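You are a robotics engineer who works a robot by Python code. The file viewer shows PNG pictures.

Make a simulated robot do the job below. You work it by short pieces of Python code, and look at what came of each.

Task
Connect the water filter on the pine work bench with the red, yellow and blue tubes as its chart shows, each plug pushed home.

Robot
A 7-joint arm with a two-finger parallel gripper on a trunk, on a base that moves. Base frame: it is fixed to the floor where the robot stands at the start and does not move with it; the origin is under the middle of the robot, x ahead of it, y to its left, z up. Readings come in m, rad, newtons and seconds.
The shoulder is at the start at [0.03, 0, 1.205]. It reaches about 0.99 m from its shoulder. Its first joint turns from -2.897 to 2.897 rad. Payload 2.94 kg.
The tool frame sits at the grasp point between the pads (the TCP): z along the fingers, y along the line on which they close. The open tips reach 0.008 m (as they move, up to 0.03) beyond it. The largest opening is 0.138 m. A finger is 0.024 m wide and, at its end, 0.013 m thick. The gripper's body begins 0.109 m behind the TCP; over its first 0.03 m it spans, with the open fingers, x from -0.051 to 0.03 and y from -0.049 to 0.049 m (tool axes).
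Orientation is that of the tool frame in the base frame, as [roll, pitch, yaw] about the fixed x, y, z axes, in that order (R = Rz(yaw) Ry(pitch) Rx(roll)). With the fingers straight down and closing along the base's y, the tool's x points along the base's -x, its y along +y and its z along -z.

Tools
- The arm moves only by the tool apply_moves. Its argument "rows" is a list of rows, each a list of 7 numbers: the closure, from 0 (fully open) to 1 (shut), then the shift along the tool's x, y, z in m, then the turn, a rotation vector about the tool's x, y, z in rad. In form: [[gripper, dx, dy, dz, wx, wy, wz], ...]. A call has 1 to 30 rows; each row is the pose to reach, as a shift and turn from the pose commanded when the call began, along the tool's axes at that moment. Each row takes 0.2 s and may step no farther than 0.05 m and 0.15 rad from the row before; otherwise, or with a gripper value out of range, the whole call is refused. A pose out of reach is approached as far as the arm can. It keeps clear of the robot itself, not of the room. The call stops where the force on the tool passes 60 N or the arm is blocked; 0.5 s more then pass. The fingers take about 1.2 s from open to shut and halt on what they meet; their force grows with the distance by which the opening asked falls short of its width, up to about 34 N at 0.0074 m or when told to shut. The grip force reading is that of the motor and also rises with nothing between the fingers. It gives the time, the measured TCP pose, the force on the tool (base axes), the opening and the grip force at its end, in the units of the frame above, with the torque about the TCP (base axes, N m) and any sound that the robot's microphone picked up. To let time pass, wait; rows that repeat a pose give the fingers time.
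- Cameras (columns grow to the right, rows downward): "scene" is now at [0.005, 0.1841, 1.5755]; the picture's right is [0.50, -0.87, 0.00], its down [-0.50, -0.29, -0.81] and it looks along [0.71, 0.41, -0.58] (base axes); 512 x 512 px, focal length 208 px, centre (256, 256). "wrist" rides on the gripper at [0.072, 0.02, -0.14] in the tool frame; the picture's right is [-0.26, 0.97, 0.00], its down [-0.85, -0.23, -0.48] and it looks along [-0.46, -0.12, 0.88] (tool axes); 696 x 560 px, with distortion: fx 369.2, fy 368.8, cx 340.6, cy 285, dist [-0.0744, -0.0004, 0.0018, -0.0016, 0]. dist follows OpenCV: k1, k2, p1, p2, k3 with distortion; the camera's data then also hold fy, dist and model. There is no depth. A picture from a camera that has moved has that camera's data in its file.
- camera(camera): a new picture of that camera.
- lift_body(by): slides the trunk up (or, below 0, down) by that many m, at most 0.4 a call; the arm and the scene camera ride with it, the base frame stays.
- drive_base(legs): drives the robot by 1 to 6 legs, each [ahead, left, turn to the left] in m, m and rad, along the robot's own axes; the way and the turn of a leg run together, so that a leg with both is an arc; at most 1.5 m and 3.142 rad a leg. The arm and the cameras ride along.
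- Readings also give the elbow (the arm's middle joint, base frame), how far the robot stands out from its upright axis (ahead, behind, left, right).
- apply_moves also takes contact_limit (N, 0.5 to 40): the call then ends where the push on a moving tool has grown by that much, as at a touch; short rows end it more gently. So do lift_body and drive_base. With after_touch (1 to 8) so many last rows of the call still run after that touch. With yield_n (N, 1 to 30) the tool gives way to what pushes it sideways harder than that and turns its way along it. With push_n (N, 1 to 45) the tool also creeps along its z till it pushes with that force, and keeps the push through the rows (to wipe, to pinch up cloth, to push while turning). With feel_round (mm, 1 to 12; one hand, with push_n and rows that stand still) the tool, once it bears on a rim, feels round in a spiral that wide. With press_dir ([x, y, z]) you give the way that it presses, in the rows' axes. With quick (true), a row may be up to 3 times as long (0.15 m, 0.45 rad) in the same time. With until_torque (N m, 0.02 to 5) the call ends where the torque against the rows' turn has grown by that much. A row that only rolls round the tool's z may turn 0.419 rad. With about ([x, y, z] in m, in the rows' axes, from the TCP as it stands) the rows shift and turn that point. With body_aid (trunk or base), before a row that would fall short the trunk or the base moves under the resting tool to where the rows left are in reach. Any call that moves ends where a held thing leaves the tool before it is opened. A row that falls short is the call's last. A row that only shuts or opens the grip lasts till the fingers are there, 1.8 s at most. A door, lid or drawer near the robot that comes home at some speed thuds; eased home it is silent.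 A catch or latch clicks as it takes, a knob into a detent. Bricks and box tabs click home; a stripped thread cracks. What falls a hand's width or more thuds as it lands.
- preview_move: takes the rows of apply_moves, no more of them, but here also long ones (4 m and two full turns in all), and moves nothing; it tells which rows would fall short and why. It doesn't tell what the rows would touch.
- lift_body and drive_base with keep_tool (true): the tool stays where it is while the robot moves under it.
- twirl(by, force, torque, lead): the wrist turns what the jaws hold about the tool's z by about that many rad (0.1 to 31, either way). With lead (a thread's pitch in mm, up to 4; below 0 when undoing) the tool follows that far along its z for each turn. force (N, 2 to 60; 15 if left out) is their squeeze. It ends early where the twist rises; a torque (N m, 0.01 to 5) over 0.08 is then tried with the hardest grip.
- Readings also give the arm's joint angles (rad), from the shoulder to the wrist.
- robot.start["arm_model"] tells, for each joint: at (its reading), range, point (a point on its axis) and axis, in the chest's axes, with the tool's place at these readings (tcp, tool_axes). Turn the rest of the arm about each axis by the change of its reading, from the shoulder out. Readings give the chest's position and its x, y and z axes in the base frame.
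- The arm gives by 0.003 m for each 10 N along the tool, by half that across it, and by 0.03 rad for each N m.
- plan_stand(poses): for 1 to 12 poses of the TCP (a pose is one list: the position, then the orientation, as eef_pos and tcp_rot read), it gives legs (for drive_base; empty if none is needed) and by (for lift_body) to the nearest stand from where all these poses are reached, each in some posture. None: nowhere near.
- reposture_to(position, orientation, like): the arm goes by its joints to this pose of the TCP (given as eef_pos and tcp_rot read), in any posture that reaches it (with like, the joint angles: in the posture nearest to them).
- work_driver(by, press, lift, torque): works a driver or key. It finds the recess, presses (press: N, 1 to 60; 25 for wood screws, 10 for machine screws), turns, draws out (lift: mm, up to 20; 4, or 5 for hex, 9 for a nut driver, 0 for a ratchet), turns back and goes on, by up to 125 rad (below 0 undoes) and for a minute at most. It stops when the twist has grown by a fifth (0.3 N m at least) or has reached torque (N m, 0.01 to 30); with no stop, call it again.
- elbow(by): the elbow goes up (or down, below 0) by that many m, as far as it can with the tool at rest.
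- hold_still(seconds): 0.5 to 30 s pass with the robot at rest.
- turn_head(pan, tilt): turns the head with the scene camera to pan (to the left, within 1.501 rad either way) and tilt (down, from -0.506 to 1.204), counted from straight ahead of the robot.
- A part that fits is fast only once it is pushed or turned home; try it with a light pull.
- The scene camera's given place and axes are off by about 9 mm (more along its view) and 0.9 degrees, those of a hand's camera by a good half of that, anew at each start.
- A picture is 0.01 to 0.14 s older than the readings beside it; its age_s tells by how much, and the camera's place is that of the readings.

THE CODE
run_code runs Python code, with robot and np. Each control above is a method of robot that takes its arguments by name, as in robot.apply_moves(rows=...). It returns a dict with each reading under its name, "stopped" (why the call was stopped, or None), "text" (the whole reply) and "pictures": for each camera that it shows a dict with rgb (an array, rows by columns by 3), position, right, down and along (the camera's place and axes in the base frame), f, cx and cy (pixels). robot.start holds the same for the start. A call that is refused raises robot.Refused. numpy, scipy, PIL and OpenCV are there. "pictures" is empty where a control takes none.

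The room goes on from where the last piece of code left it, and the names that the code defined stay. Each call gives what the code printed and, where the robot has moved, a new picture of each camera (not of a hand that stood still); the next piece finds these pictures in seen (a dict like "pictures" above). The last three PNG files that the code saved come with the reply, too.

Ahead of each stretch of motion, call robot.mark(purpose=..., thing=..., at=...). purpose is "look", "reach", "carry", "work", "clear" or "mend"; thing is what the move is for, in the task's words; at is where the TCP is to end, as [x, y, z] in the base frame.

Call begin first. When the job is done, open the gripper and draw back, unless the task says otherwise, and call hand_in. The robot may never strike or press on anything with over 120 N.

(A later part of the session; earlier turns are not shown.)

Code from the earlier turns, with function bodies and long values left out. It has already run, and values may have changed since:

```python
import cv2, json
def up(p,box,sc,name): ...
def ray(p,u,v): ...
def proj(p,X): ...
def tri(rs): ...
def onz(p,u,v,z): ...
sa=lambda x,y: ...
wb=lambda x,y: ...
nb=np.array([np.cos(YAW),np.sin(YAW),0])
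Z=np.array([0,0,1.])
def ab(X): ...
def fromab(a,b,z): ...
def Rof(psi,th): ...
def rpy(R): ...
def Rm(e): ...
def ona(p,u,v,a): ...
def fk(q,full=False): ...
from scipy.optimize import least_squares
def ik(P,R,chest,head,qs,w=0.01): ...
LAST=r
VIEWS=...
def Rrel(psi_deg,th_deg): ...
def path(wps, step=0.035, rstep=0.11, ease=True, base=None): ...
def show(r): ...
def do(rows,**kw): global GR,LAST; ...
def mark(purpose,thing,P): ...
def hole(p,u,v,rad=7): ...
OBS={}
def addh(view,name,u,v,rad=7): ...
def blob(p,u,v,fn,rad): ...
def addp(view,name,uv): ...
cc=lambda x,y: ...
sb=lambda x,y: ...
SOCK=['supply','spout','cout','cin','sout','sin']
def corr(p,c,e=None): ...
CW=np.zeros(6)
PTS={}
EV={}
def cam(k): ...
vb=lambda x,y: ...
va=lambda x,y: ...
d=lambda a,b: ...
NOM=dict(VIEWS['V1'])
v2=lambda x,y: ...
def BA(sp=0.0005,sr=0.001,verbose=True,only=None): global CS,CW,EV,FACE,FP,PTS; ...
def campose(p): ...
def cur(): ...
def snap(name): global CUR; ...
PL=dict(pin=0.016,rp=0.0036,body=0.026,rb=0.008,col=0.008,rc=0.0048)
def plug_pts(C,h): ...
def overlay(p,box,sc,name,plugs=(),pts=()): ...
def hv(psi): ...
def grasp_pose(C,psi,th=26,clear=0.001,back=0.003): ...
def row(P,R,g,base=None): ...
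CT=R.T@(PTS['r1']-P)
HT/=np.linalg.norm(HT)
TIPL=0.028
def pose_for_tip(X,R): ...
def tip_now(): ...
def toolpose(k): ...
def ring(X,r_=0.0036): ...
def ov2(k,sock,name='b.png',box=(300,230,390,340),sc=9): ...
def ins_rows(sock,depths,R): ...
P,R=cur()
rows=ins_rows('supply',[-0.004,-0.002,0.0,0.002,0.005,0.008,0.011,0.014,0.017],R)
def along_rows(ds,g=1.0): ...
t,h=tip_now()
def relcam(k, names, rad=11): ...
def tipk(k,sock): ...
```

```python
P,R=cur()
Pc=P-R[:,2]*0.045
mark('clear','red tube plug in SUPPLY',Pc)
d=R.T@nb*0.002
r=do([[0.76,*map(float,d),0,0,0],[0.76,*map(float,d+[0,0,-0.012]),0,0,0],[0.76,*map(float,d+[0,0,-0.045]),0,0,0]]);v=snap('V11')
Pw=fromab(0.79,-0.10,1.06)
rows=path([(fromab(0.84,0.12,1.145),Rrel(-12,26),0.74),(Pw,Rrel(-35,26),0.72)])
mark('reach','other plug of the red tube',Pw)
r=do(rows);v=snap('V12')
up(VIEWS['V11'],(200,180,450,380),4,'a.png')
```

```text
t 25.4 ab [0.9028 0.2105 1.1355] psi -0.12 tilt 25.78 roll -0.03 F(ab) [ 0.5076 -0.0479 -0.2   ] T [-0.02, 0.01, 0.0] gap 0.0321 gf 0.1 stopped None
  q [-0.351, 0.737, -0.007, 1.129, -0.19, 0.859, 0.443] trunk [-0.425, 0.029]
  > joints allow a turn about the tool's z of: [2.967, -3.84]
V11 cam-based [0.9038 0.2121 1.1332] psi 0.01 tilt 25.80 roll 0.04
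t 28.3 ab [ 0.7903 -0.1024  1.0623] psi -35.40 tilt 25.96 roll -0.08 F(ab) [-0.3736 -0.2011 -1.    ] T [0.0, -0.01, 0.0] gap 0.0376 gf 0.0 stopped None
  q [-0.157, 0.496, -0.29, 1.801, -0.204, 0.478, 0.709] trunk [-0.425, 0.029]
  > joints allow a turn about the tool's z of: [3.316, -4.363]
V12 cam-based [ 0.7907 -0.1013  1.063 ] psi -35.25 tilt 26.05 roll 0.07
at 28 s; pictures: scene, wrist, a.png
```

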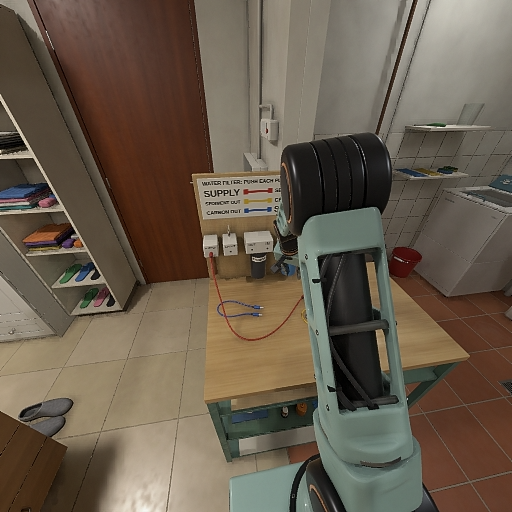

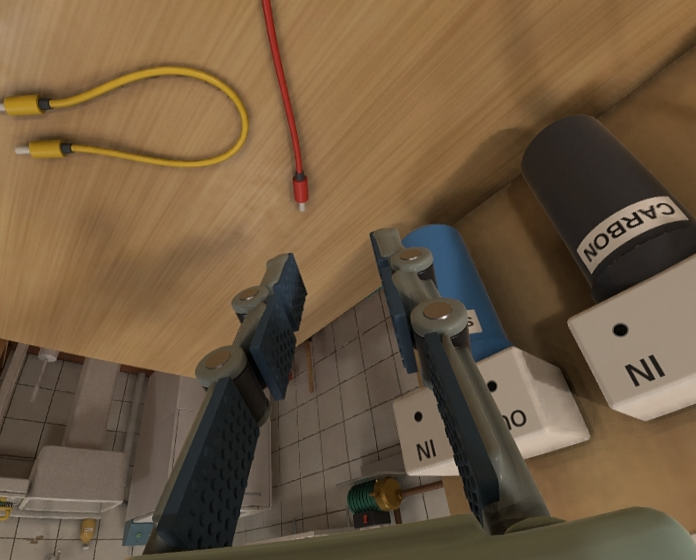

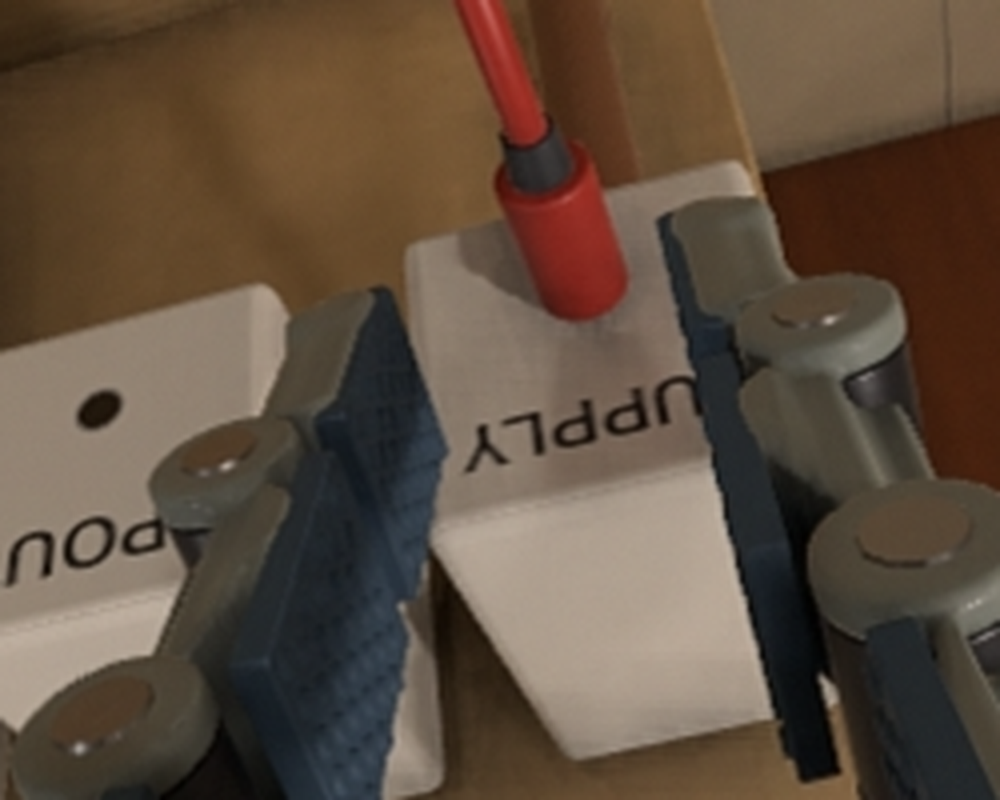

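```python
from scipy.optimize import minimize
def scores(im,colr):
    im=im.astype(np.float32)+3;r_,g_,b_=im[...,0],im[...,1],im[...,2]
    if colr=='r': sb_=np.clip((r_/g_-1.7)/1.0,0,1)
    elif colr=='b': sb_=np.clip((b_/r_-0.85)/0.7,0,1)
    else: sb_=np.clip((0.42-b_/r_)/0.17,0,1)*np.clip((g_/r_-0.55)/0.1,0,1)
    sp_=np.clip((b_/r_-0.6)/0.17,0,1)*np.clip((g_-75)/30,0,1)*(b_/r_<1.15)
    return sb_,sp_
def fitplug(k,colr,C0,psi0,pitch0=0,free_z=False,name='a.png'):
    p=cam(k);X=np.concatenate(plug_pts(C0,hv(psi0)*np.cos(np.radians(pitch0))+Z*np.sin(np.radians(pitch0))));uv=proj(p,X)
    x0,y0=np.maximum((uv.min(0)-12).astype(int),0);x1,y1=np.minimum((uv.max(0)+12).astype(int),[696,560])
    sc=4;im=cv2.resize(p['rgb'][y0:y1,x0:x1],None,fx=sc,fy=sc,interpolation=cv2.INTER_CUBIC)
    sb_,sp_=scores(im,colr)
    def mask(X):
        m=np.zeros(im.shape[:2],np.uint8);q=((proj(p,X)+.5-[x0,y0])*sc-.5)*16
        cv2.fillConvexPoly(m,cv2.convexHull(np.round(q).astype(np.int32)),255,cv2.LINE_AA,4);return m.astype(np.float32)/255
    def un(x):
        ph=np.radians(pitch0+(x[4] if free_z else 0))
        return C0+np.array([x[0],x[1],x[3] if free_z else 0])*1e-3,hv(psi0+x[2])*np.cos(ph)+Z*np.sin(ph)
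    def f(x):
        C,h=un(x);pin,body,col=plug_pts(C,h);mp,mb,mc=mask(pin),mask(body),mask(col)
        return -((mb*(1-mc)*(sb_-0.5)).sum()+1.5*(mp*(1-mb)*(sp_-0.5)).sum()+0.5*(mc*(0.5-sb_)).sum())
    n=5 if free_z else 3;x=np.zeros(n)
    for st in(2,0.7):
        x=minimize(f,x,method='Nelder-Mead',options=dict(initial_simplex=np.r_[[x],x+np.diag([1,1,3,1,3][:n])*st],xatol=0.03,fatol=0.5,maxfev=400)).x
    C,h=un(x)
    if name: overlay(p,(x0,y0,x1,y1),700/max(x1-x0,y1-y0),name,[(C,h)])
    print(k,colr,'C',ab(C),'psi %.1f pitch %.1f'%(psi0+x[2],np.degrees(np.arcsin(h[2]))))
    return (C,psi0+x[2]) if not free_z else (C,psi0+x[2],np.degrees(np.arcsin(h[2])))
def guess(k,uv_body,uv_tip,z=None):
    z=ZP if z is None else z
    C=onz(cam(k),*uv_body,z);t=ab(onz(cam(k),*uv_tip,z)-C);return C,np.degrees(np.arctan2(t[1],t[0]))
addh('V12','sin',418,416,8);addh('V12','cin',620,330,12);addh('V11','spout',224,282,10)
BA(sp=0.0008,sr=0.0015,only=SOCK)
ZP=0.847
C,psi=fitplug('V12','r',*guess('V12',(301,189),(302,209)))
Cy1,py1=fitplug('V12','y',*guess('V12',(46,149),(16,150)),name='b.png')
```

```text
V12 sin [417.8409 416.2021] 8.8
V12 cin [620.0288 329.6065] 13.6
V11 spout [224.3677 282.0261] 9.9
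cost 18.183051805096103 265 CW [ 0.0037 -0.0047  0.0033  0.0024  0.0007 -0.0014] sd [0.0004 0.0006 0.0009 0.002  0.0017 0.0015] CS [-0.0036  0.0002  0.0031 -0.0003 -0.0056  0.0022]
face [ 0.9534 -0.0026  1.0689  0.8478] [0.001  0.0033 0.0011 0.0022] FP [0.0118 0.0071 0.0279]
sin [ 0.9538 -0.19    1.0689] {'V1': [0.0, -0.1], 'W1': [-0.1, 0.1], 'S1': [0.0, -0.1], 'S0': [0.1, -0.1], 'V12': [0.0, 0.0]}
sout [ 0.9537 -0.1216  1.0689] {'V1': [0.0, -0.1], 'W1': [-0.1, 0.1], 'S1': [-0.1, -0.0], 'S0': [-0.1, -0.1]}
cin [ 0.9534 -0.0321  1.069 ] {'V1': [0.0, 0.1], 'W1': [-0.0, 0.0], 'S1': [0.1, 0.0], 'S0': [0.0, -0.1], 'V6': [-0.0, -0.0], 'V7': [0.0, -0.0], 'V12': [-0.0, -0.1]}
cout [0.9533 0.0361 1.0689] {'V1': [-0.0, 0.1], 'W1': [0.1, 0.0], 'W0': [-0.1, -0.7], 'S1': [-0.1, 0.2], 'S0': [-0.1, 0.0], 'V6': [-0.0, -0.0], 'V7': [-0.0, -0.0], 'V8': [0.0, 0.0], 'V9': [0.0, 0.0], 'V10': [-0.0, 0.1]}
spout [0.9531 0.1294 1.0688] {'V1': [0.0, -0.0], 'W1': [0.2, -0.0], 'W0': [0.2, 0.2], 'S1': [0.0, 0.1], 'V7': [-0.1, -0.1], 'V8': [-0.0, 0.0], 'V9': [-0.1, -0.0], 'V10': [0.0, -0.1], 'V11': [-0.0, 0.0]}
supply [0.9528 0.2121 1.0688] {'W1': [-0.1, -0.1], 'W0': [0.0, 0.2], 'S1': [0.1, 0.1], 'V6': [0.1, 0.0]}
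V12 r C [ 0.8551 -0.1967  0.847 ] psi -50.4 pitch 0.0
V12 y C [ 0.6463 -0.2859  0.847 ] psi -143.4 pitch 0.0
at 28 s; pictures: a.png, b.png
```

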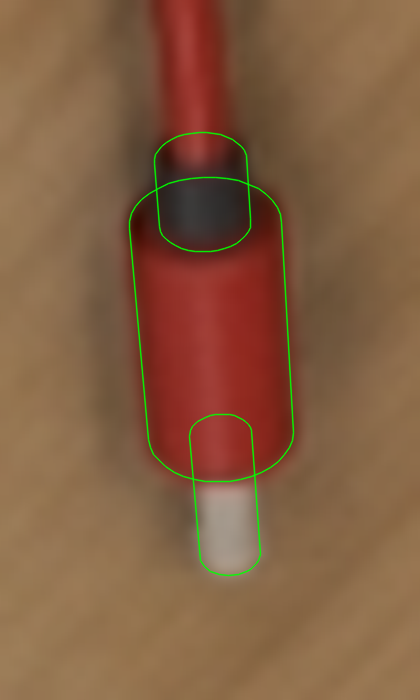

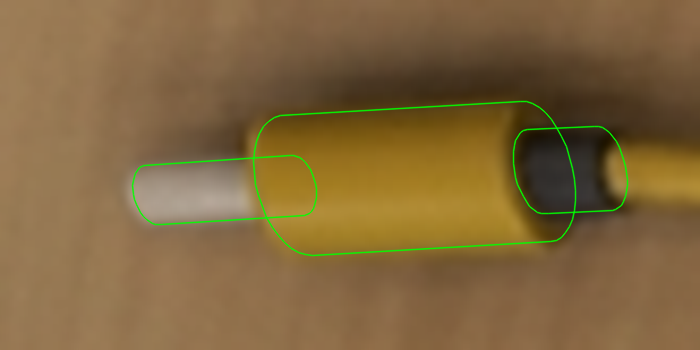

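```python
PL.update(pin=0.0148,body=0.026,rb=0.0072,rc=0.0045);TIPL=0.0278
CUR=toolpose('V12')
PG,RG=grasp_pose(C,psi)
rows=path([(PG-RG[:,2]*0.08,RG,0.76),(PG-RG[:,2]*0.022,RG,0.76)],step=0.032)
mark('reach','other plug of the red tube',PG)
r=do(rows);v=snap('V13')
C,psi=fitplug('V13','r',C,psi)
P,R=cur();print(R.T@(C-P))
```

```text
t 30.5 ab [ 0.8387 -0.1794  0.8915] psi -50.39 tilt 25.96 roll 0.19 F(ab) [ 0.613  -0.3927  0.    ] T [0.01, 0.03, 0.02] gap 0.0339 gf 0.0 stopped None
  q [-0.072, 0.984, -0.344, 1.511, -0.101, 0.351, 0.895] trunk [-0.425, 0.029]
  > joints allow a turn about the tool's z of: [2.967, -4.538]
V13 cam-based [ 0.8396 -0.1783  0.891 ] psi -50.41 tilt 25.88 roll 0.01
V13 r C [ 0.8561 -0.1969  0.847 ] psi -50.7 pitch 0.0
[-0.0032  0.0008  0.0504]
at 31 s; pictures: scene, wrist, a.png
```

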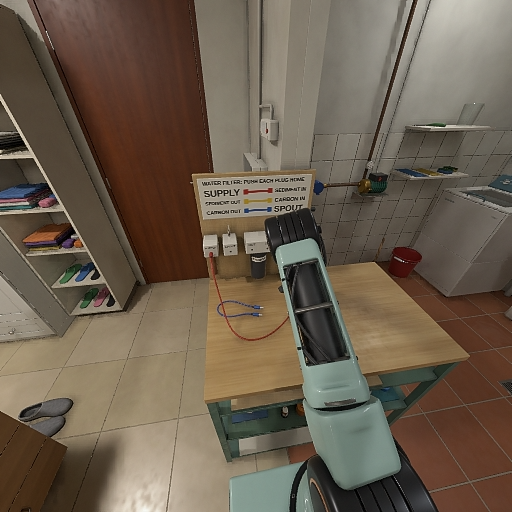

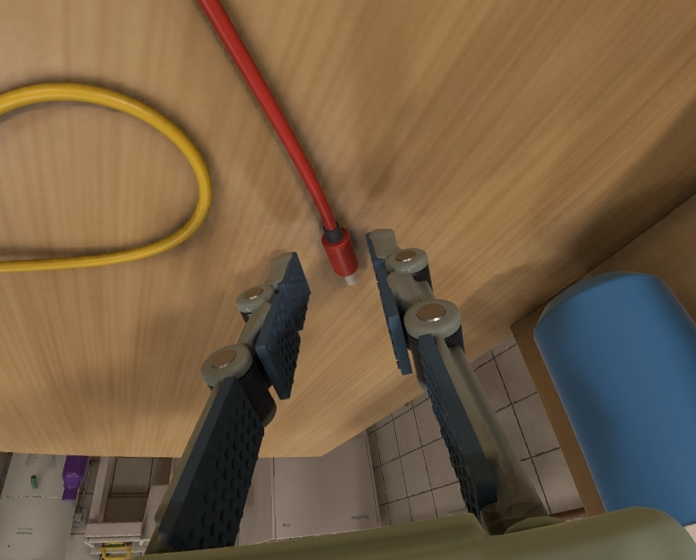

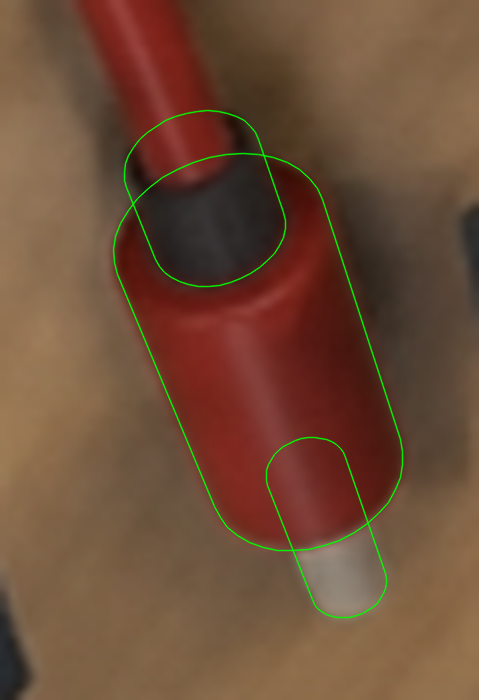

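```python
def grab(C,psi,th=26,g=0.76,clear=0.0003):
    PG,RG=grasp_pose(C,psi,th,clear)
    return do([row(PG-RG[:,2]*0.009,RG,g),row(PG-RG[:,2]*0.002,RG,g),row(PG,RG,g+0.04),row(PG,RG,1.0)])
def fit_inhand(k,colr,th=26,free=False,name='b.png'):
    # plug pose in the tool frame; its axis height over the fingertips comes from the bench unless free
    global CT,HT
    p=dict(corr(NOM,CW),rgb=VIEWS[k]['rgb']);x0,y0,x1,y1=305,220,375,320;sc=5
    im=cv2.resize(p['rgb'][y0:y1,x0:x1],None,fx=sc,fy=sc,interpolation=cv2.INTER_CUBIC)
    f_=im.astype(np.float32)+2;r_,g_,b_=f_[...,0],f_[...,1],f_[...,2]
    sb_,sp_=scores(im,colr)
    if colr=='b': sb_=np.clip((b_/r_-1.55)/0.5,0,1)
    yy,xx=np.mgrid[:im.shape[0],:im.shape[1]];U=x0+(xx+.5)/sc;V=y0+(yy+.5)/sc
    valid=(U<np.interp(V,[220,242,263.3,285.5,302,324],[345,345.5,347.2,350.5,352.2,354.4])-0.8).astype(np.float32)
    def mask(X):
        m=np.zeros(im.shape[:2],np.uint8);q=((proj(p,X)+.5-[x0,y0])*sc-.5)*16
        cv2.fillConvexPoly(m,cv2.convexHull(np.round(q).astype(np.int32)),255,cv2.LINE_AA,4);return m.astype(np.float32)/255
    C0,H0=CT.copy(),HT.copy();U0=np.array([-H0[2],0,H0[0]])
    def un(x):
        a=np.radians(x[2]) if free else 0
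        return C0+H0*x[0]*1e-3+np.array([0,x[1]*1e-3,0]),H0*np.cos(a)+U0*np.sin(a)
    def f(x):
        pin,body,col=plug_pts(*un(x));mp,mb,mc=mask(pin),mask(body),mask(col)
        return -(valid*(mb*(1-mc)*(sb_-0.5)+(0 if free else 1.0)*mp*(1-mb)*(sp_-0.5)+0.5*mc*(0.5-sb_))).sum()
    n=3 if free else 2;x=np.zeros(n)
    for st in(1.5,0.5): x=minimize(f,x,method='Nelder-Mead',options=dict(initial_simplex=np.r_[[x],x+np.diag([1,0.5,3][:n])*st],xatol=0.03,fatol=0.5)).x
    C,H=un(x);print(k,'in hand',C,H,'x',x)
    overlay(p,(x0,y0,x1,y1),9,name,[(C,H)]);return C,H
r=grab(C,psi);v=snap('V14')
P,R=cur();CT=R.T@(C-P);print(CT);CT[1]=0;HT=R.T@hv(psi);HT[1]=0;HT/=np.linalg.norm(HT)
CT,HT=fit_inhand('V14','r')
```

```text
t 32.0 ab [ 0.8451 -0.1863  0.8704] psi -50.44 tilt 25.78 roll 0.08 F(ab) [0.6322 1.0632 0.    ] T [-0.01, -0.01, 0.03] gap 0.0146 gf 33.3 stopped None
  q [-0.051, 1.04, -0.335, 1.459, -0.094, 0.349, 0.89] trunk [-0.425, 0.029]
  > joints allow a turn about the tool's z of: [2.967, -4.538]
V14 cam-based [ 0.8465 -0.1856  0.8705] psi -50.52 tilt 25.69 roll -0.07
[-0.0032  0.0002  0.0276]
V14 in hand [-0.0033  0.0002  0.0277] [-0.9012  0.      0.4334] x [0.1304 0.2164]
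at 32 s; pictures: scene, wrist, b.png
```

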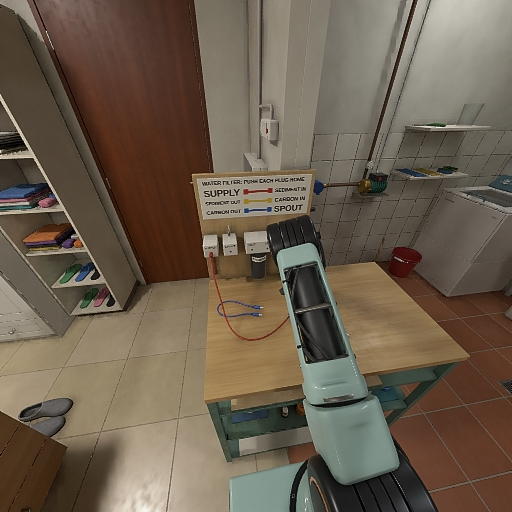

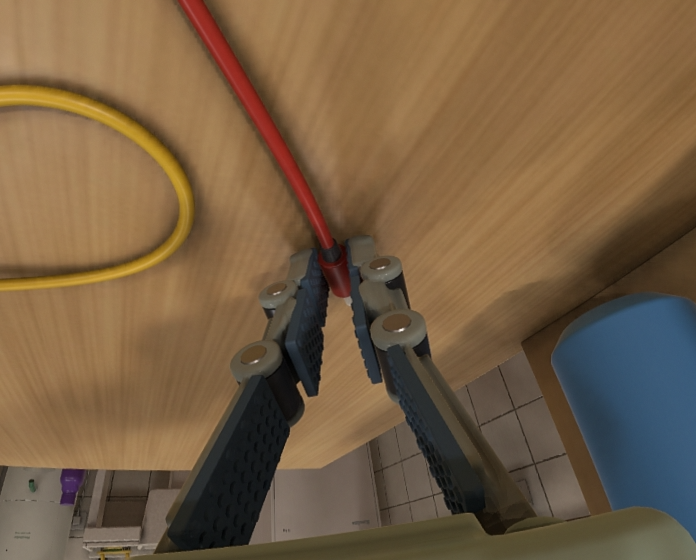

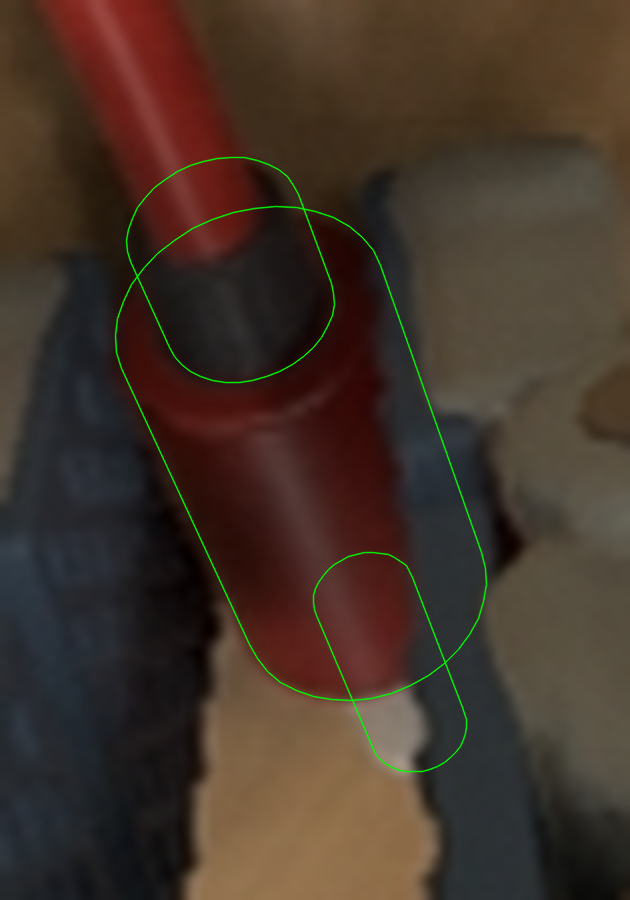

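```python
RI=Rrel(0,np.degrees(np.arcsin(HT[2])))
Pp=pose_for_tip(PTS['sin']-nb*0.010,RI);print(ab(Pp))
wps=[(fromab(0.84,-0.183,0.94),Rrel(-42,26),1.0),(fromab(0.858,-0.188,1.07),Rrel(-10,26),1.0),(Pp,RI,1.0)]
rows=path(wps,step=0.03)
print(len(rows),robot.preview_move(rows=rows)['text'])
mark('carry','red tube plug to SEDIMENT IN',Pp)
r=do(rows);v=snap('V15')
print({n:proj(cam('V15'),PTS[n])[0] for n in SOCK})
ov2('V15','sin')
```

```text
[ 0.9011 -0.1902  1.0924]
11 every row is in reach
t 34.7 ab [ 0.9002 -0.1908  1.0941] psi -0.13 tilt 25.84 roll -0.29 F(ab) [-0.067   0.1245 -0.8   ] T [0.0, -0.02, -0.01] gap 0.0146 gf 34.0 stopped None
  q [0.511, 0.763, 0.325, 1.241, -0.133, 0.733, -0.241] trunk [-0.425, 0.029]
  > joints allow a turn about the tool's z of: [3.84, -3.142]
V15 cam-based [ 0.8996 -0.1883  1.0936] psi 0.00 tilt 25.96 roll -0.17
{'supply': array([801.7754, 197.0718]), 'spout': array([831.3186, 194.8361]), 'cout': array([735.6836, 219.7024]), 'cin': array([626.9685, 245.8403]), 'sout': array([469.6713, 282.5112]), 'sin': array([351.7006, 309.5241])}
at 35 s; pictures: scene, wrist, b.png
```

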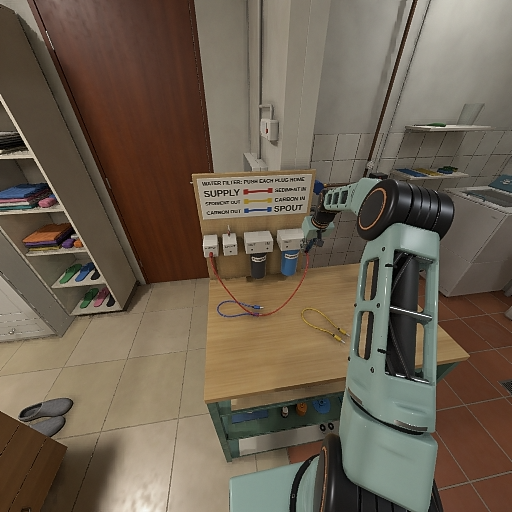

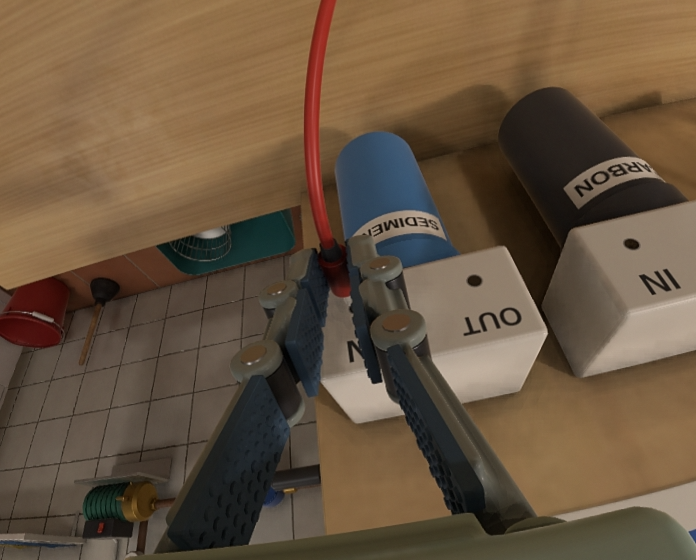

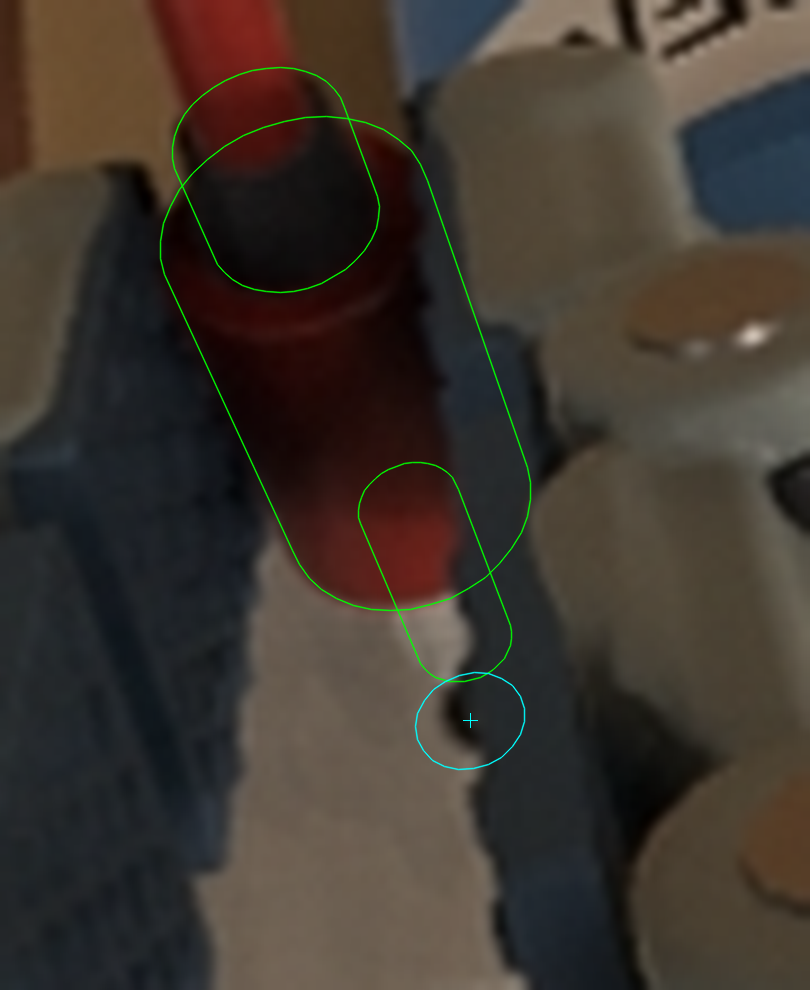

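```python
addh('V15','sout',474,280,12);addh('V15','cin',631,244,12)
BA(sp=0.0008,sr=0.0015,only=['sin','sout','cin']);print(EV['V15']*1000)
tipk('V15','sin');ov2('V15','sin')
```

```text
V15 sout [474.0456 280.3803] 13.0
V15 cin [631.2181 243.7369] 12.7
cost 20.01043958476764 275 CW [ 0.0037 -0.0044  0.0028  0.0027  0.0006 -0.0011] sd [0.0004 0.0007 0.001  0.002  0.0016 0.0014] CS [-0.0039  0.      0.0036 -0.0005 -0.0059  0.0022]
face [ 0.9523 -0.0016  1.0697  0.8486] [0.0008 0.003  0.0011 0.0021] FP [0.0118 0.0066 0.0275]
sin [ 0.9525 -0.1886  1.0697] {'V1': [0.0, -0.1], 'W1': [-0.1, 0.1], 'S1': [-0.0, -0.1], 'S0': [0.1, -0.1], 'V12': [0.0, 0.0]}
sout [ 0.9524 -0.1204  1.0698] {'V1': [0.1, -0.1], 'W1': [-0.0, 0.1], 'S1': [-0.1, 0.0], 'S0': [-0.1, -0.1], 'V15': [-0.0, 0.0]}
cin [ 0.9524 -0.0313  1.0698] {'V1': [0.0, 0.1], 'W1': [-0.0, 0.0], 'S1': [0.1, 0.0], 'S0': [0.1, -0.1], 'V6': [-0.1, -0.0], 'V7': [0.0, -0.0], 'V12': [0.0, -0.1], 'V15': [-0.0, 0.0]}
[-0.7227  0.5372  0.3657 -0.3743 -0.6227  0.1799]
V15 tip-socket [-9.5776 -0.5907  0.7304]
at 35 s; pictures: b.png
```

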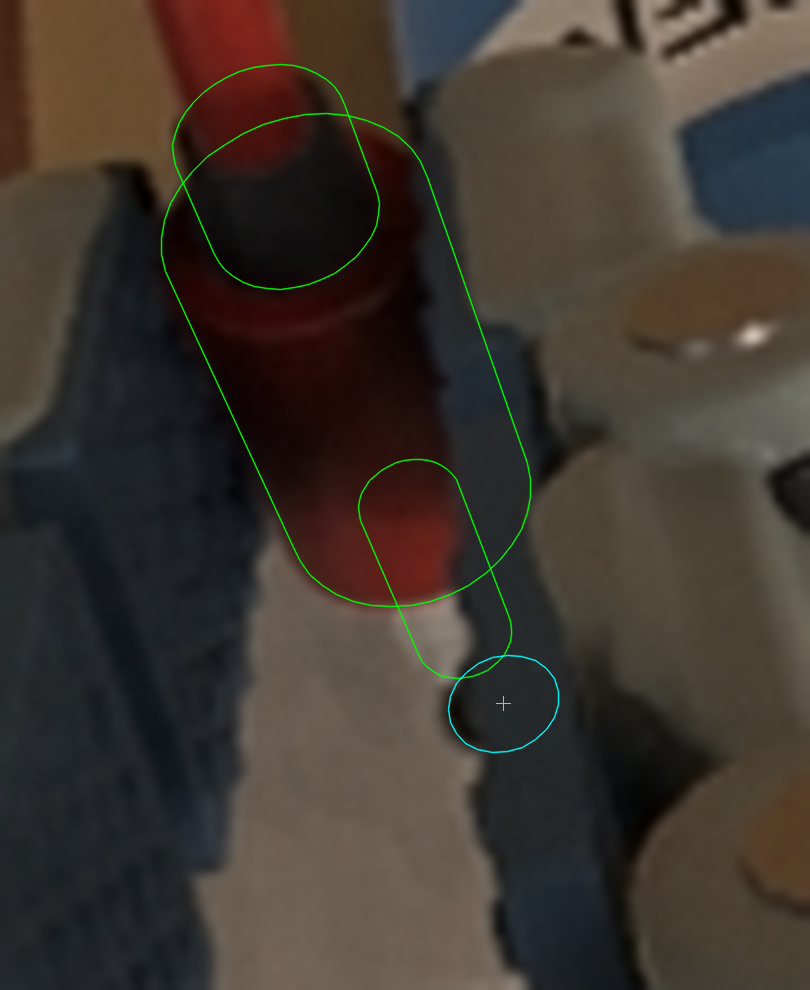

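```python
NV=[100]
def look(names,sock):
    global CUR
    NV[0]+=1;k='V%d'%NV[0];snap(k)
    if names: relcam(k,names,12);CUR=toolpose(k)
    t,h=tip_now();e=ab(t-PTS[sock])*1000;print(k,'tip-socket',e);return k,e
def insert(k,sock,names,thing):
    global CUR
    CUR=toolpose(k);P,R=cur()
    mark('work',thing,pose_for_tip(PTS[sock]+nb*0.0148,R))
    d0=ab(tip_now()[0]-PTS[sock])[0]
    r=do(ins_rows(sock,[d for d in(-0.009,-0.005,-0.002,0.001,0.004,0.007) if d>d0+0.002],R),contact_limit=6)
    k,e=look(names,sock)
    if e[0]<4: print('NOT IN');ov2(k,sock);return False
    tot=0.021-e[0]/1000
    r=do(along_rows(np.linspace(0,tot,6)[1:]),contact_limit=26)
    k,e=look(names,sock)
    if 'snap' not in r['text']: print('NO SNAP');ov2(k,sock);return False
    F=-ab(np.array(r['force']))[0];back=F*0.00055+0.003
    r=do(along_rows([-back*0.5,-back,-back,-back]))
    k,e2=look(names,sock);ov2(k,sock)
    return True
ok=insert('V15','sin',['sout','cin'],'red tube plug into SEDIMENT IN')
```

```text
t 36.1 ab [ 0.9141 -0.1899  1.0935] psi -0.17 tilt 25.50 roll -0.13 F(ab) [-4.952 -0.498  0.8  ] T [-0.06, 0.09, -0.04] gap 0.0146 gf 33.8 stopped None
  q [0.485, 0.805, 0.314, 1.162, -0.14, 0.773, -0.23] trunk [-0.425, 0.029]
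  > joints allow a turn about the tool's z of: [3.665, -3.142]
V101 cam-based [ 0.9123 -0.1873  1.0925] psi -0.06 tilt 25.59 roll -0.21
V101 sout off [ 0.7686 -3.6421] 13.6
V101 cin off [ 0.928  -3.8612] 13.2
V101 tip-socket [3.7396 0.6007 0.5135]
NOT IN
at 36 s; pictures: scene, wrist, b.png
```

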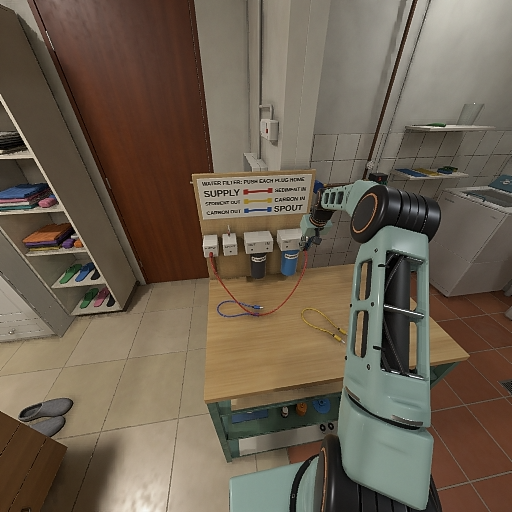

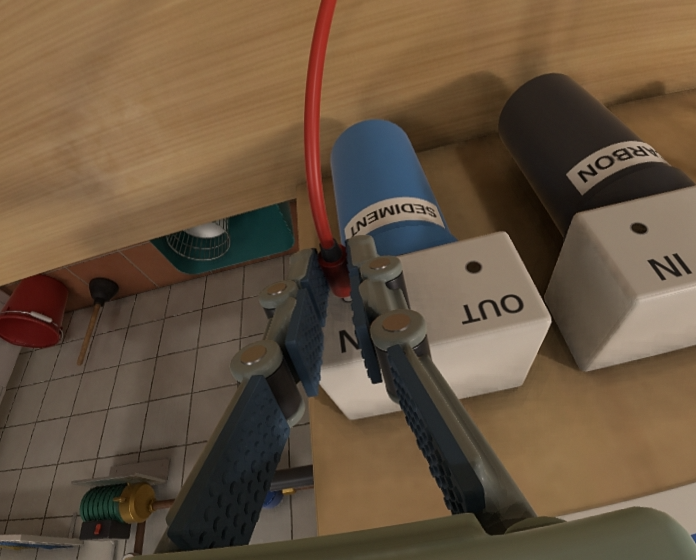

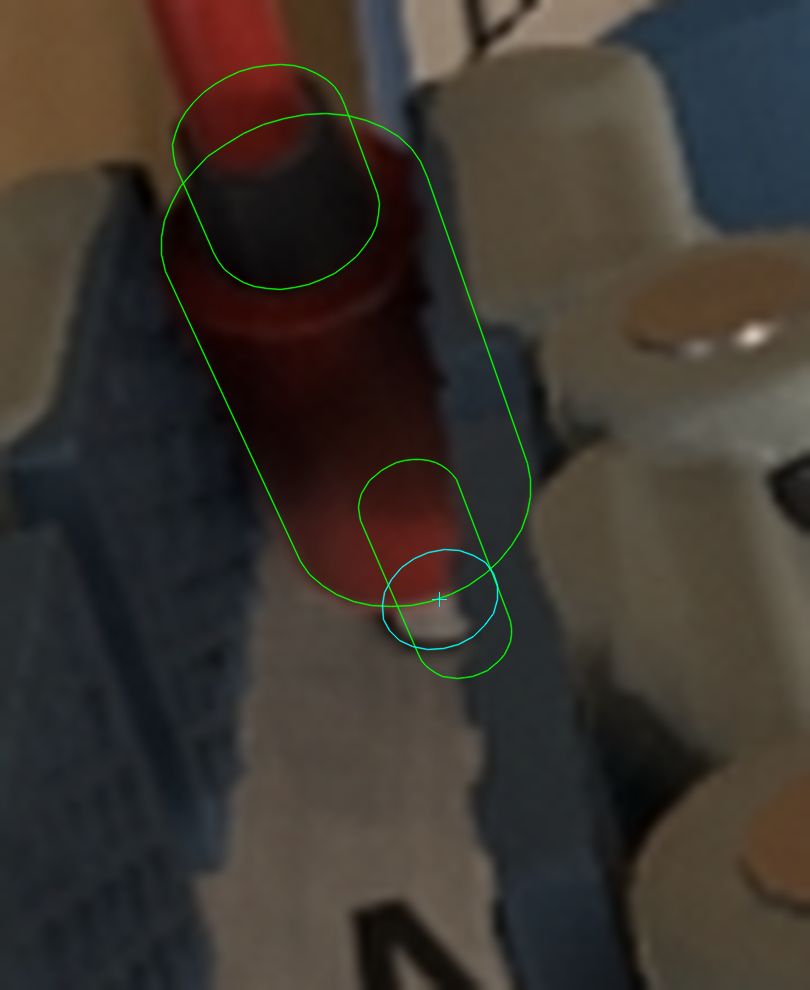

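```python
def push_home(sock,names,depth):
    F0=max(-ab(np.array(LAST['force']))[0],0)
    tot=0.0215-depth/1000-F0*0.0005
    r=do(along_rows(np.linspace(0,tot,7)[1:]),contact_limit=24)
    k,e=look(names,sock)
    if 'snap' not in r['text']: print('NO SNAP');ov2(k,sock);return False
    F=-ab(np.array(r['force']))[0];back=F*0.00055+0.003
    r=do(along_rows([-back*0.5,-back,-back,-back]))
    k,e2=look(names,sock);ov2(k,sock)
    return True
ok=push_home('sin',['sout','cin'],3.7)
```

```text
t 37.6 ab [ 0.9242 -0.1895  1.0944] psi -0.25 tilt 25.21 roll -0.19 F(ab) [-14.5877  -0.9481   2.7   ] T [-0.08, 0.17, -0.01] gap 0.0146 gf 33.3 stopped None
  q [0.464, 0.846, 0.307, 1.082, -0.145, 0.817, -0.225] trunk [-0.425, 0.029]
  > joints allow a turn about the tool's z of: [3.665, -3.142]
  > heard: snap
V102 cam-based [ 0.9233 -0.1887  1.0932] psi -0.07 tilt 25.29 roll -0.18
V102 sout off [-1.6122 -1.9607] 13.9
V102 cin off [-1.2082 -2.1321] 13.4
V102 tip-socket [14.2508  0.5134  0.3827]
t 38.4 ab [ 0.9236 -0.1896  1.0931] psi -0.22 tilt 26.30 roll -0.24 F(ab) [ 5.1531 -0.9196 -0.5   ] T [-0.02, -0.1, -0.03] gap 0.0146 gf 34.1 stopped None
  q [0.492, 0.826, 0.344, 1.131, -0.175, 0.777, -0.209] trunk [-0.425, 0.029]
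  > mean force: [4.78, -0.12, -1.34]
  > joints allow a turn about the tool's z of: [3.665, -3.142]
V103 cam-based [ 0.9233 -0.188   1.0922] psi -0.10 tilt 26.19 roll -0.33
V103 sout off [-0.7135 -2.5765] 14.0
V103 cin off [-0.7776 -2.7644] 13.6
V103 tip-socket [14.486   0.5563  0.4582]
at 38 s; pictures: scene, wrist, b.png
```

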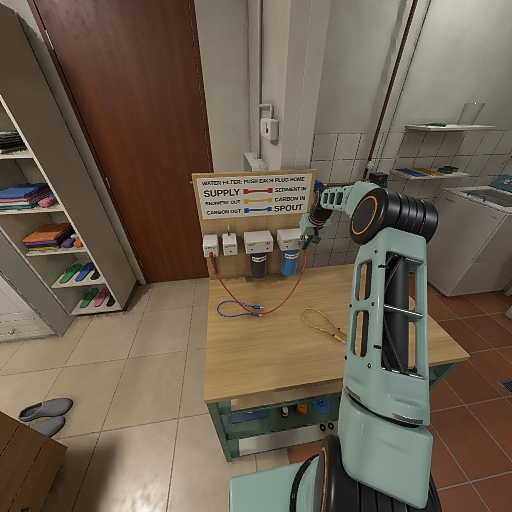

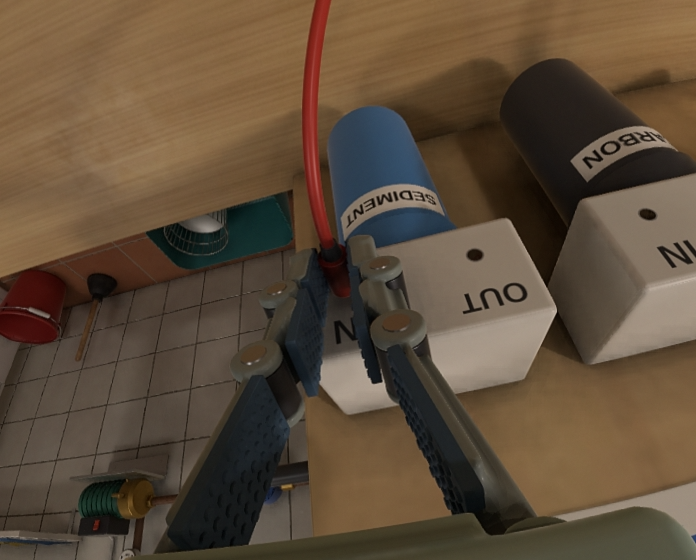

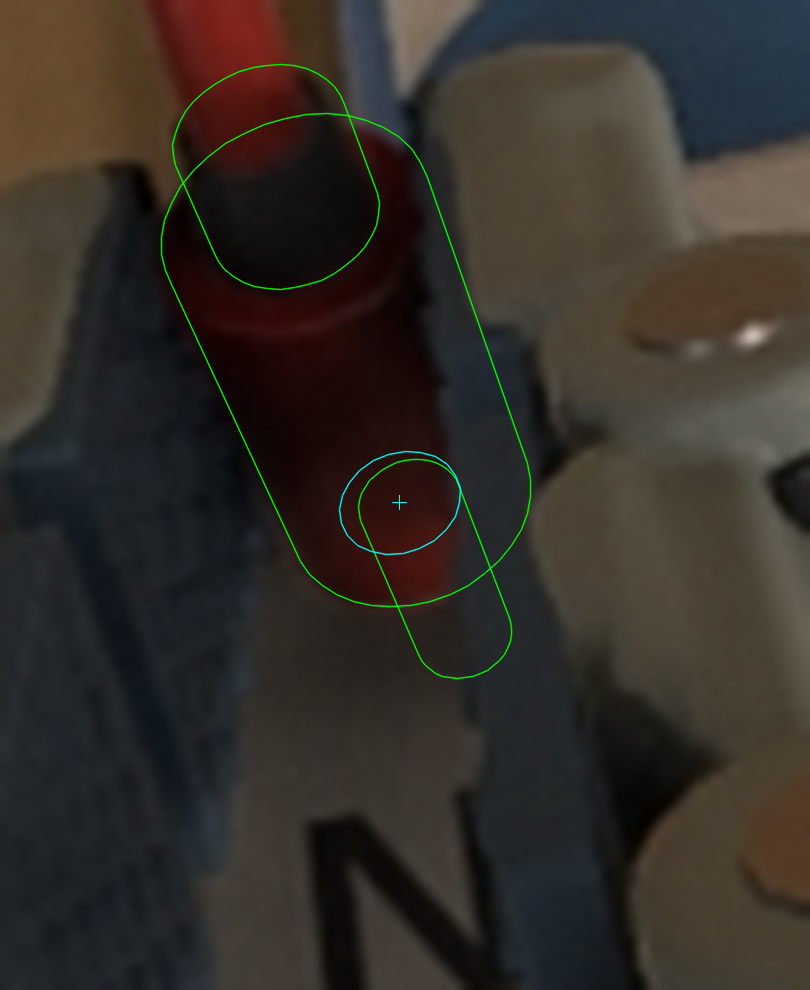

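```python
def release_rows(g=0.76):
    P,R=cur();d=R.T@nb*0.002
    return [[g,*map(float,d),0,0,0],[g,*map(float,d+[0,0,-0.012]),0,0,0],[g,*map(float,d+[0,0,-0.04]),0,0,0]]
P,R=cur();mark('clear','red tube plug in SEDIMENT IN',P-R[:,2]*0.04)
r=do(release_rows());v=snap('V16')
PG,RG=grasp_pose(Cy1,py1,24)
Pw=PG-RG[:,2]*0.085
rows=path([(fromab(0.85,-0.205,1.15),Rrel(-22,25),0.76),(fromab(0.71,-0.265,1.08),Rrel(-95,24),0.78),(Pw,RG,0.79)],step=0.035,rstep=0.125)
print(len(rows),robot.preview_move(rows=rows)['text'])
mark('reach','yellow tube plug',PG)
r=do(rows);v=snap('V17')
up(VIEWS['V16'],(250,180,500,380),4,'a.png')
```

```text
t 39.5 ab [ 0.9062 -0.1897  1.1275] psi -0.19 tilt 25.73 roll -0.29 F(ab) [0.7184 0.3065 0.5   ] T [-0.02, 0.05, -0.02] gap 0.0328 gf 0.1 stopped None
  q [0.513, 0.749, 0.354, 1.162, -0.157, 0.829, -0.216] trunk [-0.425, 0.029]
  > joints allow a turn about the tool's z of: [3.665, -3.142]
V16 cam-based [ 0.9053 -0.1885  1.1268] psi -0.21 tilt 25.65 roll -0.32
21 every row is in reach
t 44.3 ab [ 0.6833 -0.2585  0.9528] psi -143.29 tilt 23.89 roll 0.03 F(ab) [-0.5172 -0.68    0.9   ] T [0.04, 0.03, 0.01] gap 0.0292 gf 0.1 stopped None
  q [0.089, 0.948, -0.4, 1.356, -0.031, 1.108, 2.152] trunk [-0.425, 0.029]
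  > joints allow a turn about the tool's z of: [1.396, -5.76]
V17 cam-based [ 0.6861 -0.2615  0.9517] psi -143.19 tilt 23.83 roll -0.03
at 44 s; pictures: scene, wrist, a.png
```

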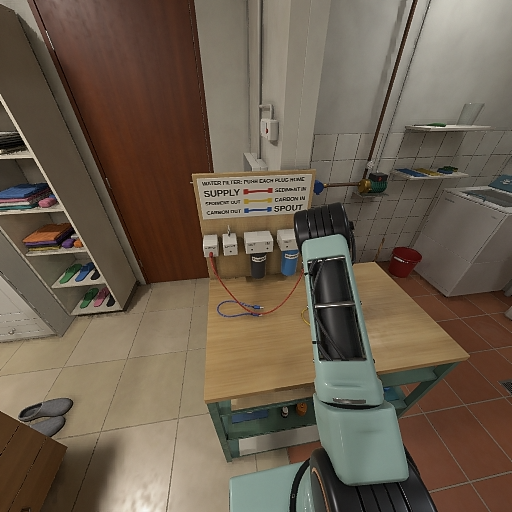

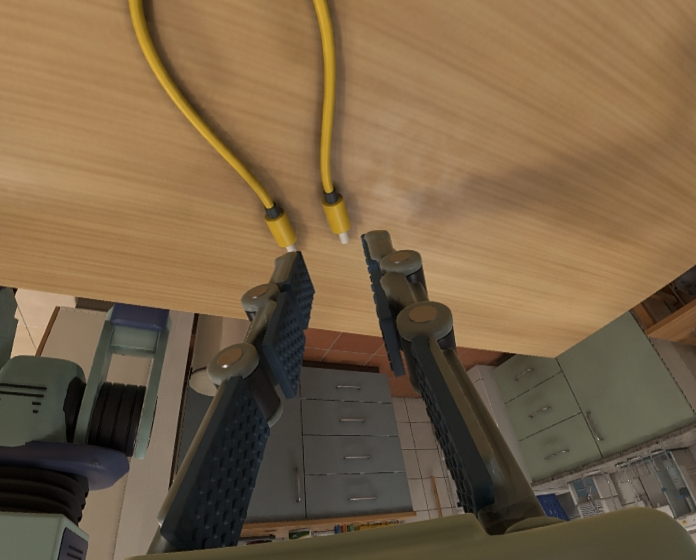

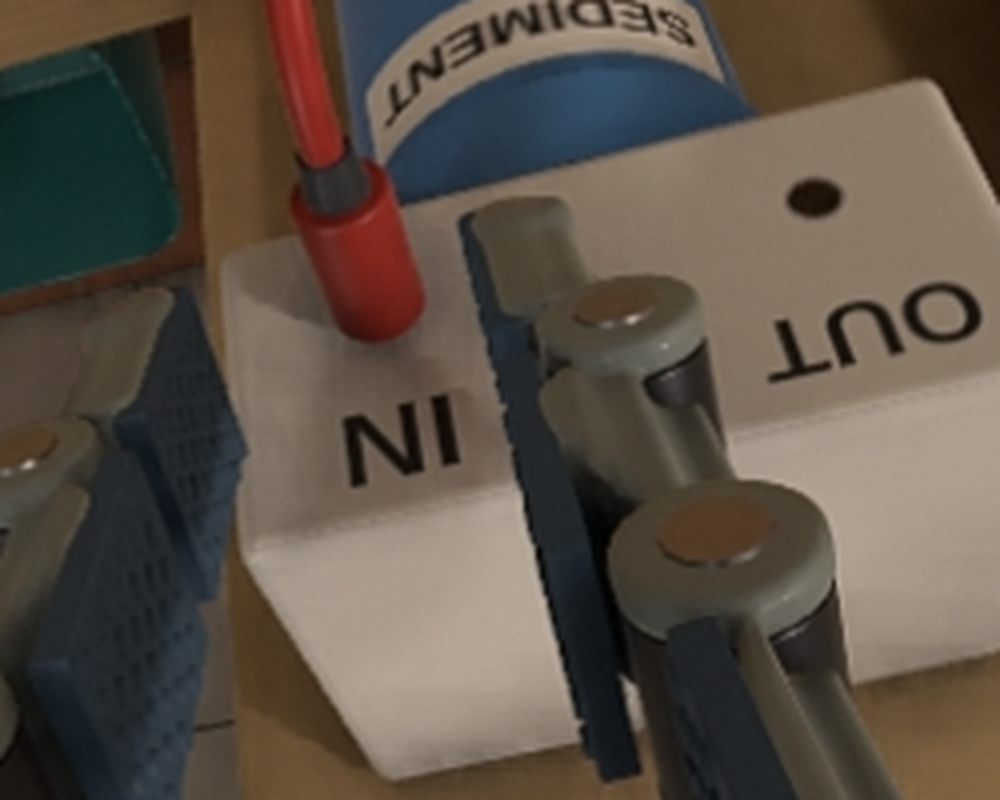

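```python
ZP=0.8475
C,psi=fitplug('V17','y',*guess('V17',(336,213),(344,240)))
PG,RG=grasp_pose(C,psi,24)
rows=path([(PG-RG[:,2]*0.022,RG,0.79)],step=0.028)
r=do(rows);v=snap('V18')
C,psi=fitplug('V18','y',C,psi,name='b.png')
P,R=cur();print(R.T@(C-P))
```

```text
V17 y C [ 0.6479 -0.2881  0.8475] psi -144.2 pitch 0.0
t 45.6 ab [ 0.6658 -0.2697  0.8933] psi -144.29 tilt 23.84 roll -0.03 F(ab) [0.364  0.5172 0.1   ] T [-0.04, 0.01, 0.04] gap 0.0292 gf 0.0 stopped None
  q [0.115, 1.03, -0.396, 1.4, -0.009, 0.988, 2.157] trunk [-0.425, 0.029]
  > joints allow a turn about the tool's z of: [1.396, -5.76]
V18 cam-based [ 0.6669 -0.2727  0.8933] psi -144.20 tilt 23.87 roll -0.08
V18 y C [ 0.6475 -0.2876  0.8475] psi -144.3 pitch 0.0
[-0.0039  0.0008  0.0518]
at 46 s; pictures: scene, wrist, a.png, b.png
```

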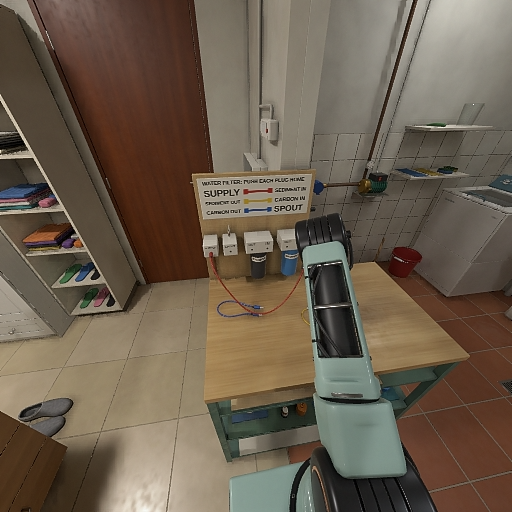

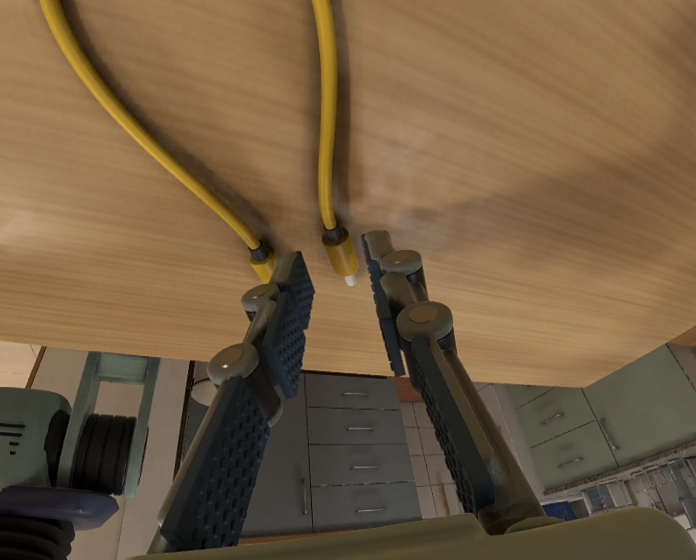

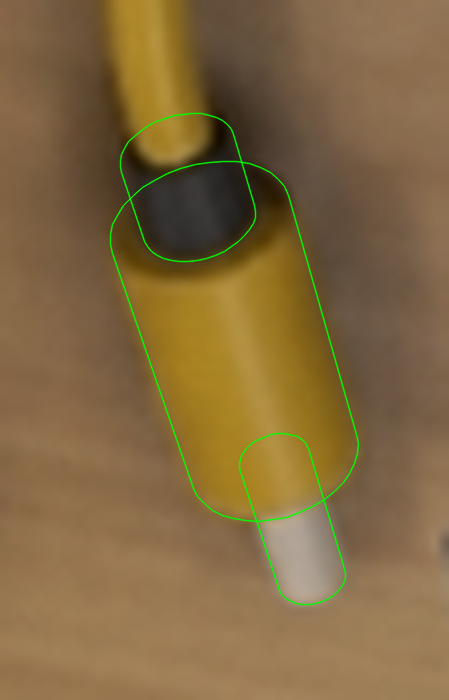

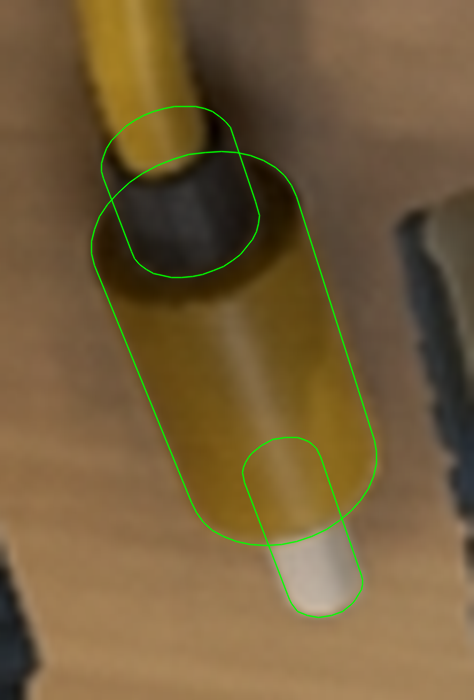

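```python
def set_inhand(k,colr,C,psi):
    global CT,HT
    P,R=cur();CT=R.T@(C-P);print(CT);CT[1]=0;HT=R.T@hv(psi);HT[1]=0;HT/=np.linalg.norm(HT)
    CT,HT=fit_inhand(k,colr)
r=grab(C,psi,24,0.79,clear=0.0);v=snap('V19')
set_inhand('V19','y',C,psi)
S2=robot.camera(camera='scene')['pictures']['scene']
up(S2,(195,225,335,335),7,'a.png')
```

```text
t 47.3 ab [ 0.6577 -0.2767  0.8733] psi -144.35 tilt 24.12 roll 0.08 F(ab) [0.6322 0.0191 0.4   ] T [-0.01, 0.02, -0.01] gap 0.0148 gf 34.3 stopped None
  q [0.126, 1.063, -0.398, 1.414, -0.005, 0.939, 2.155] trunk [-0.425, 0.029]
  > joints allow a turn about the tool's z of: [1.396, -5.76]
V19 cam-based [ 0.6579 -0.2806  0.8711] psi -144.36 tilt 24.09 roll 0.08
[-0.0018 -0.0005  0.0267]
V19 in hand [-0.0014  0.0004  0.0265] [-0.9129  0.      0.4082] x [-0.3945  0.3653]
at 47 s; pictures: scene, wrist, b.png, a.png
```

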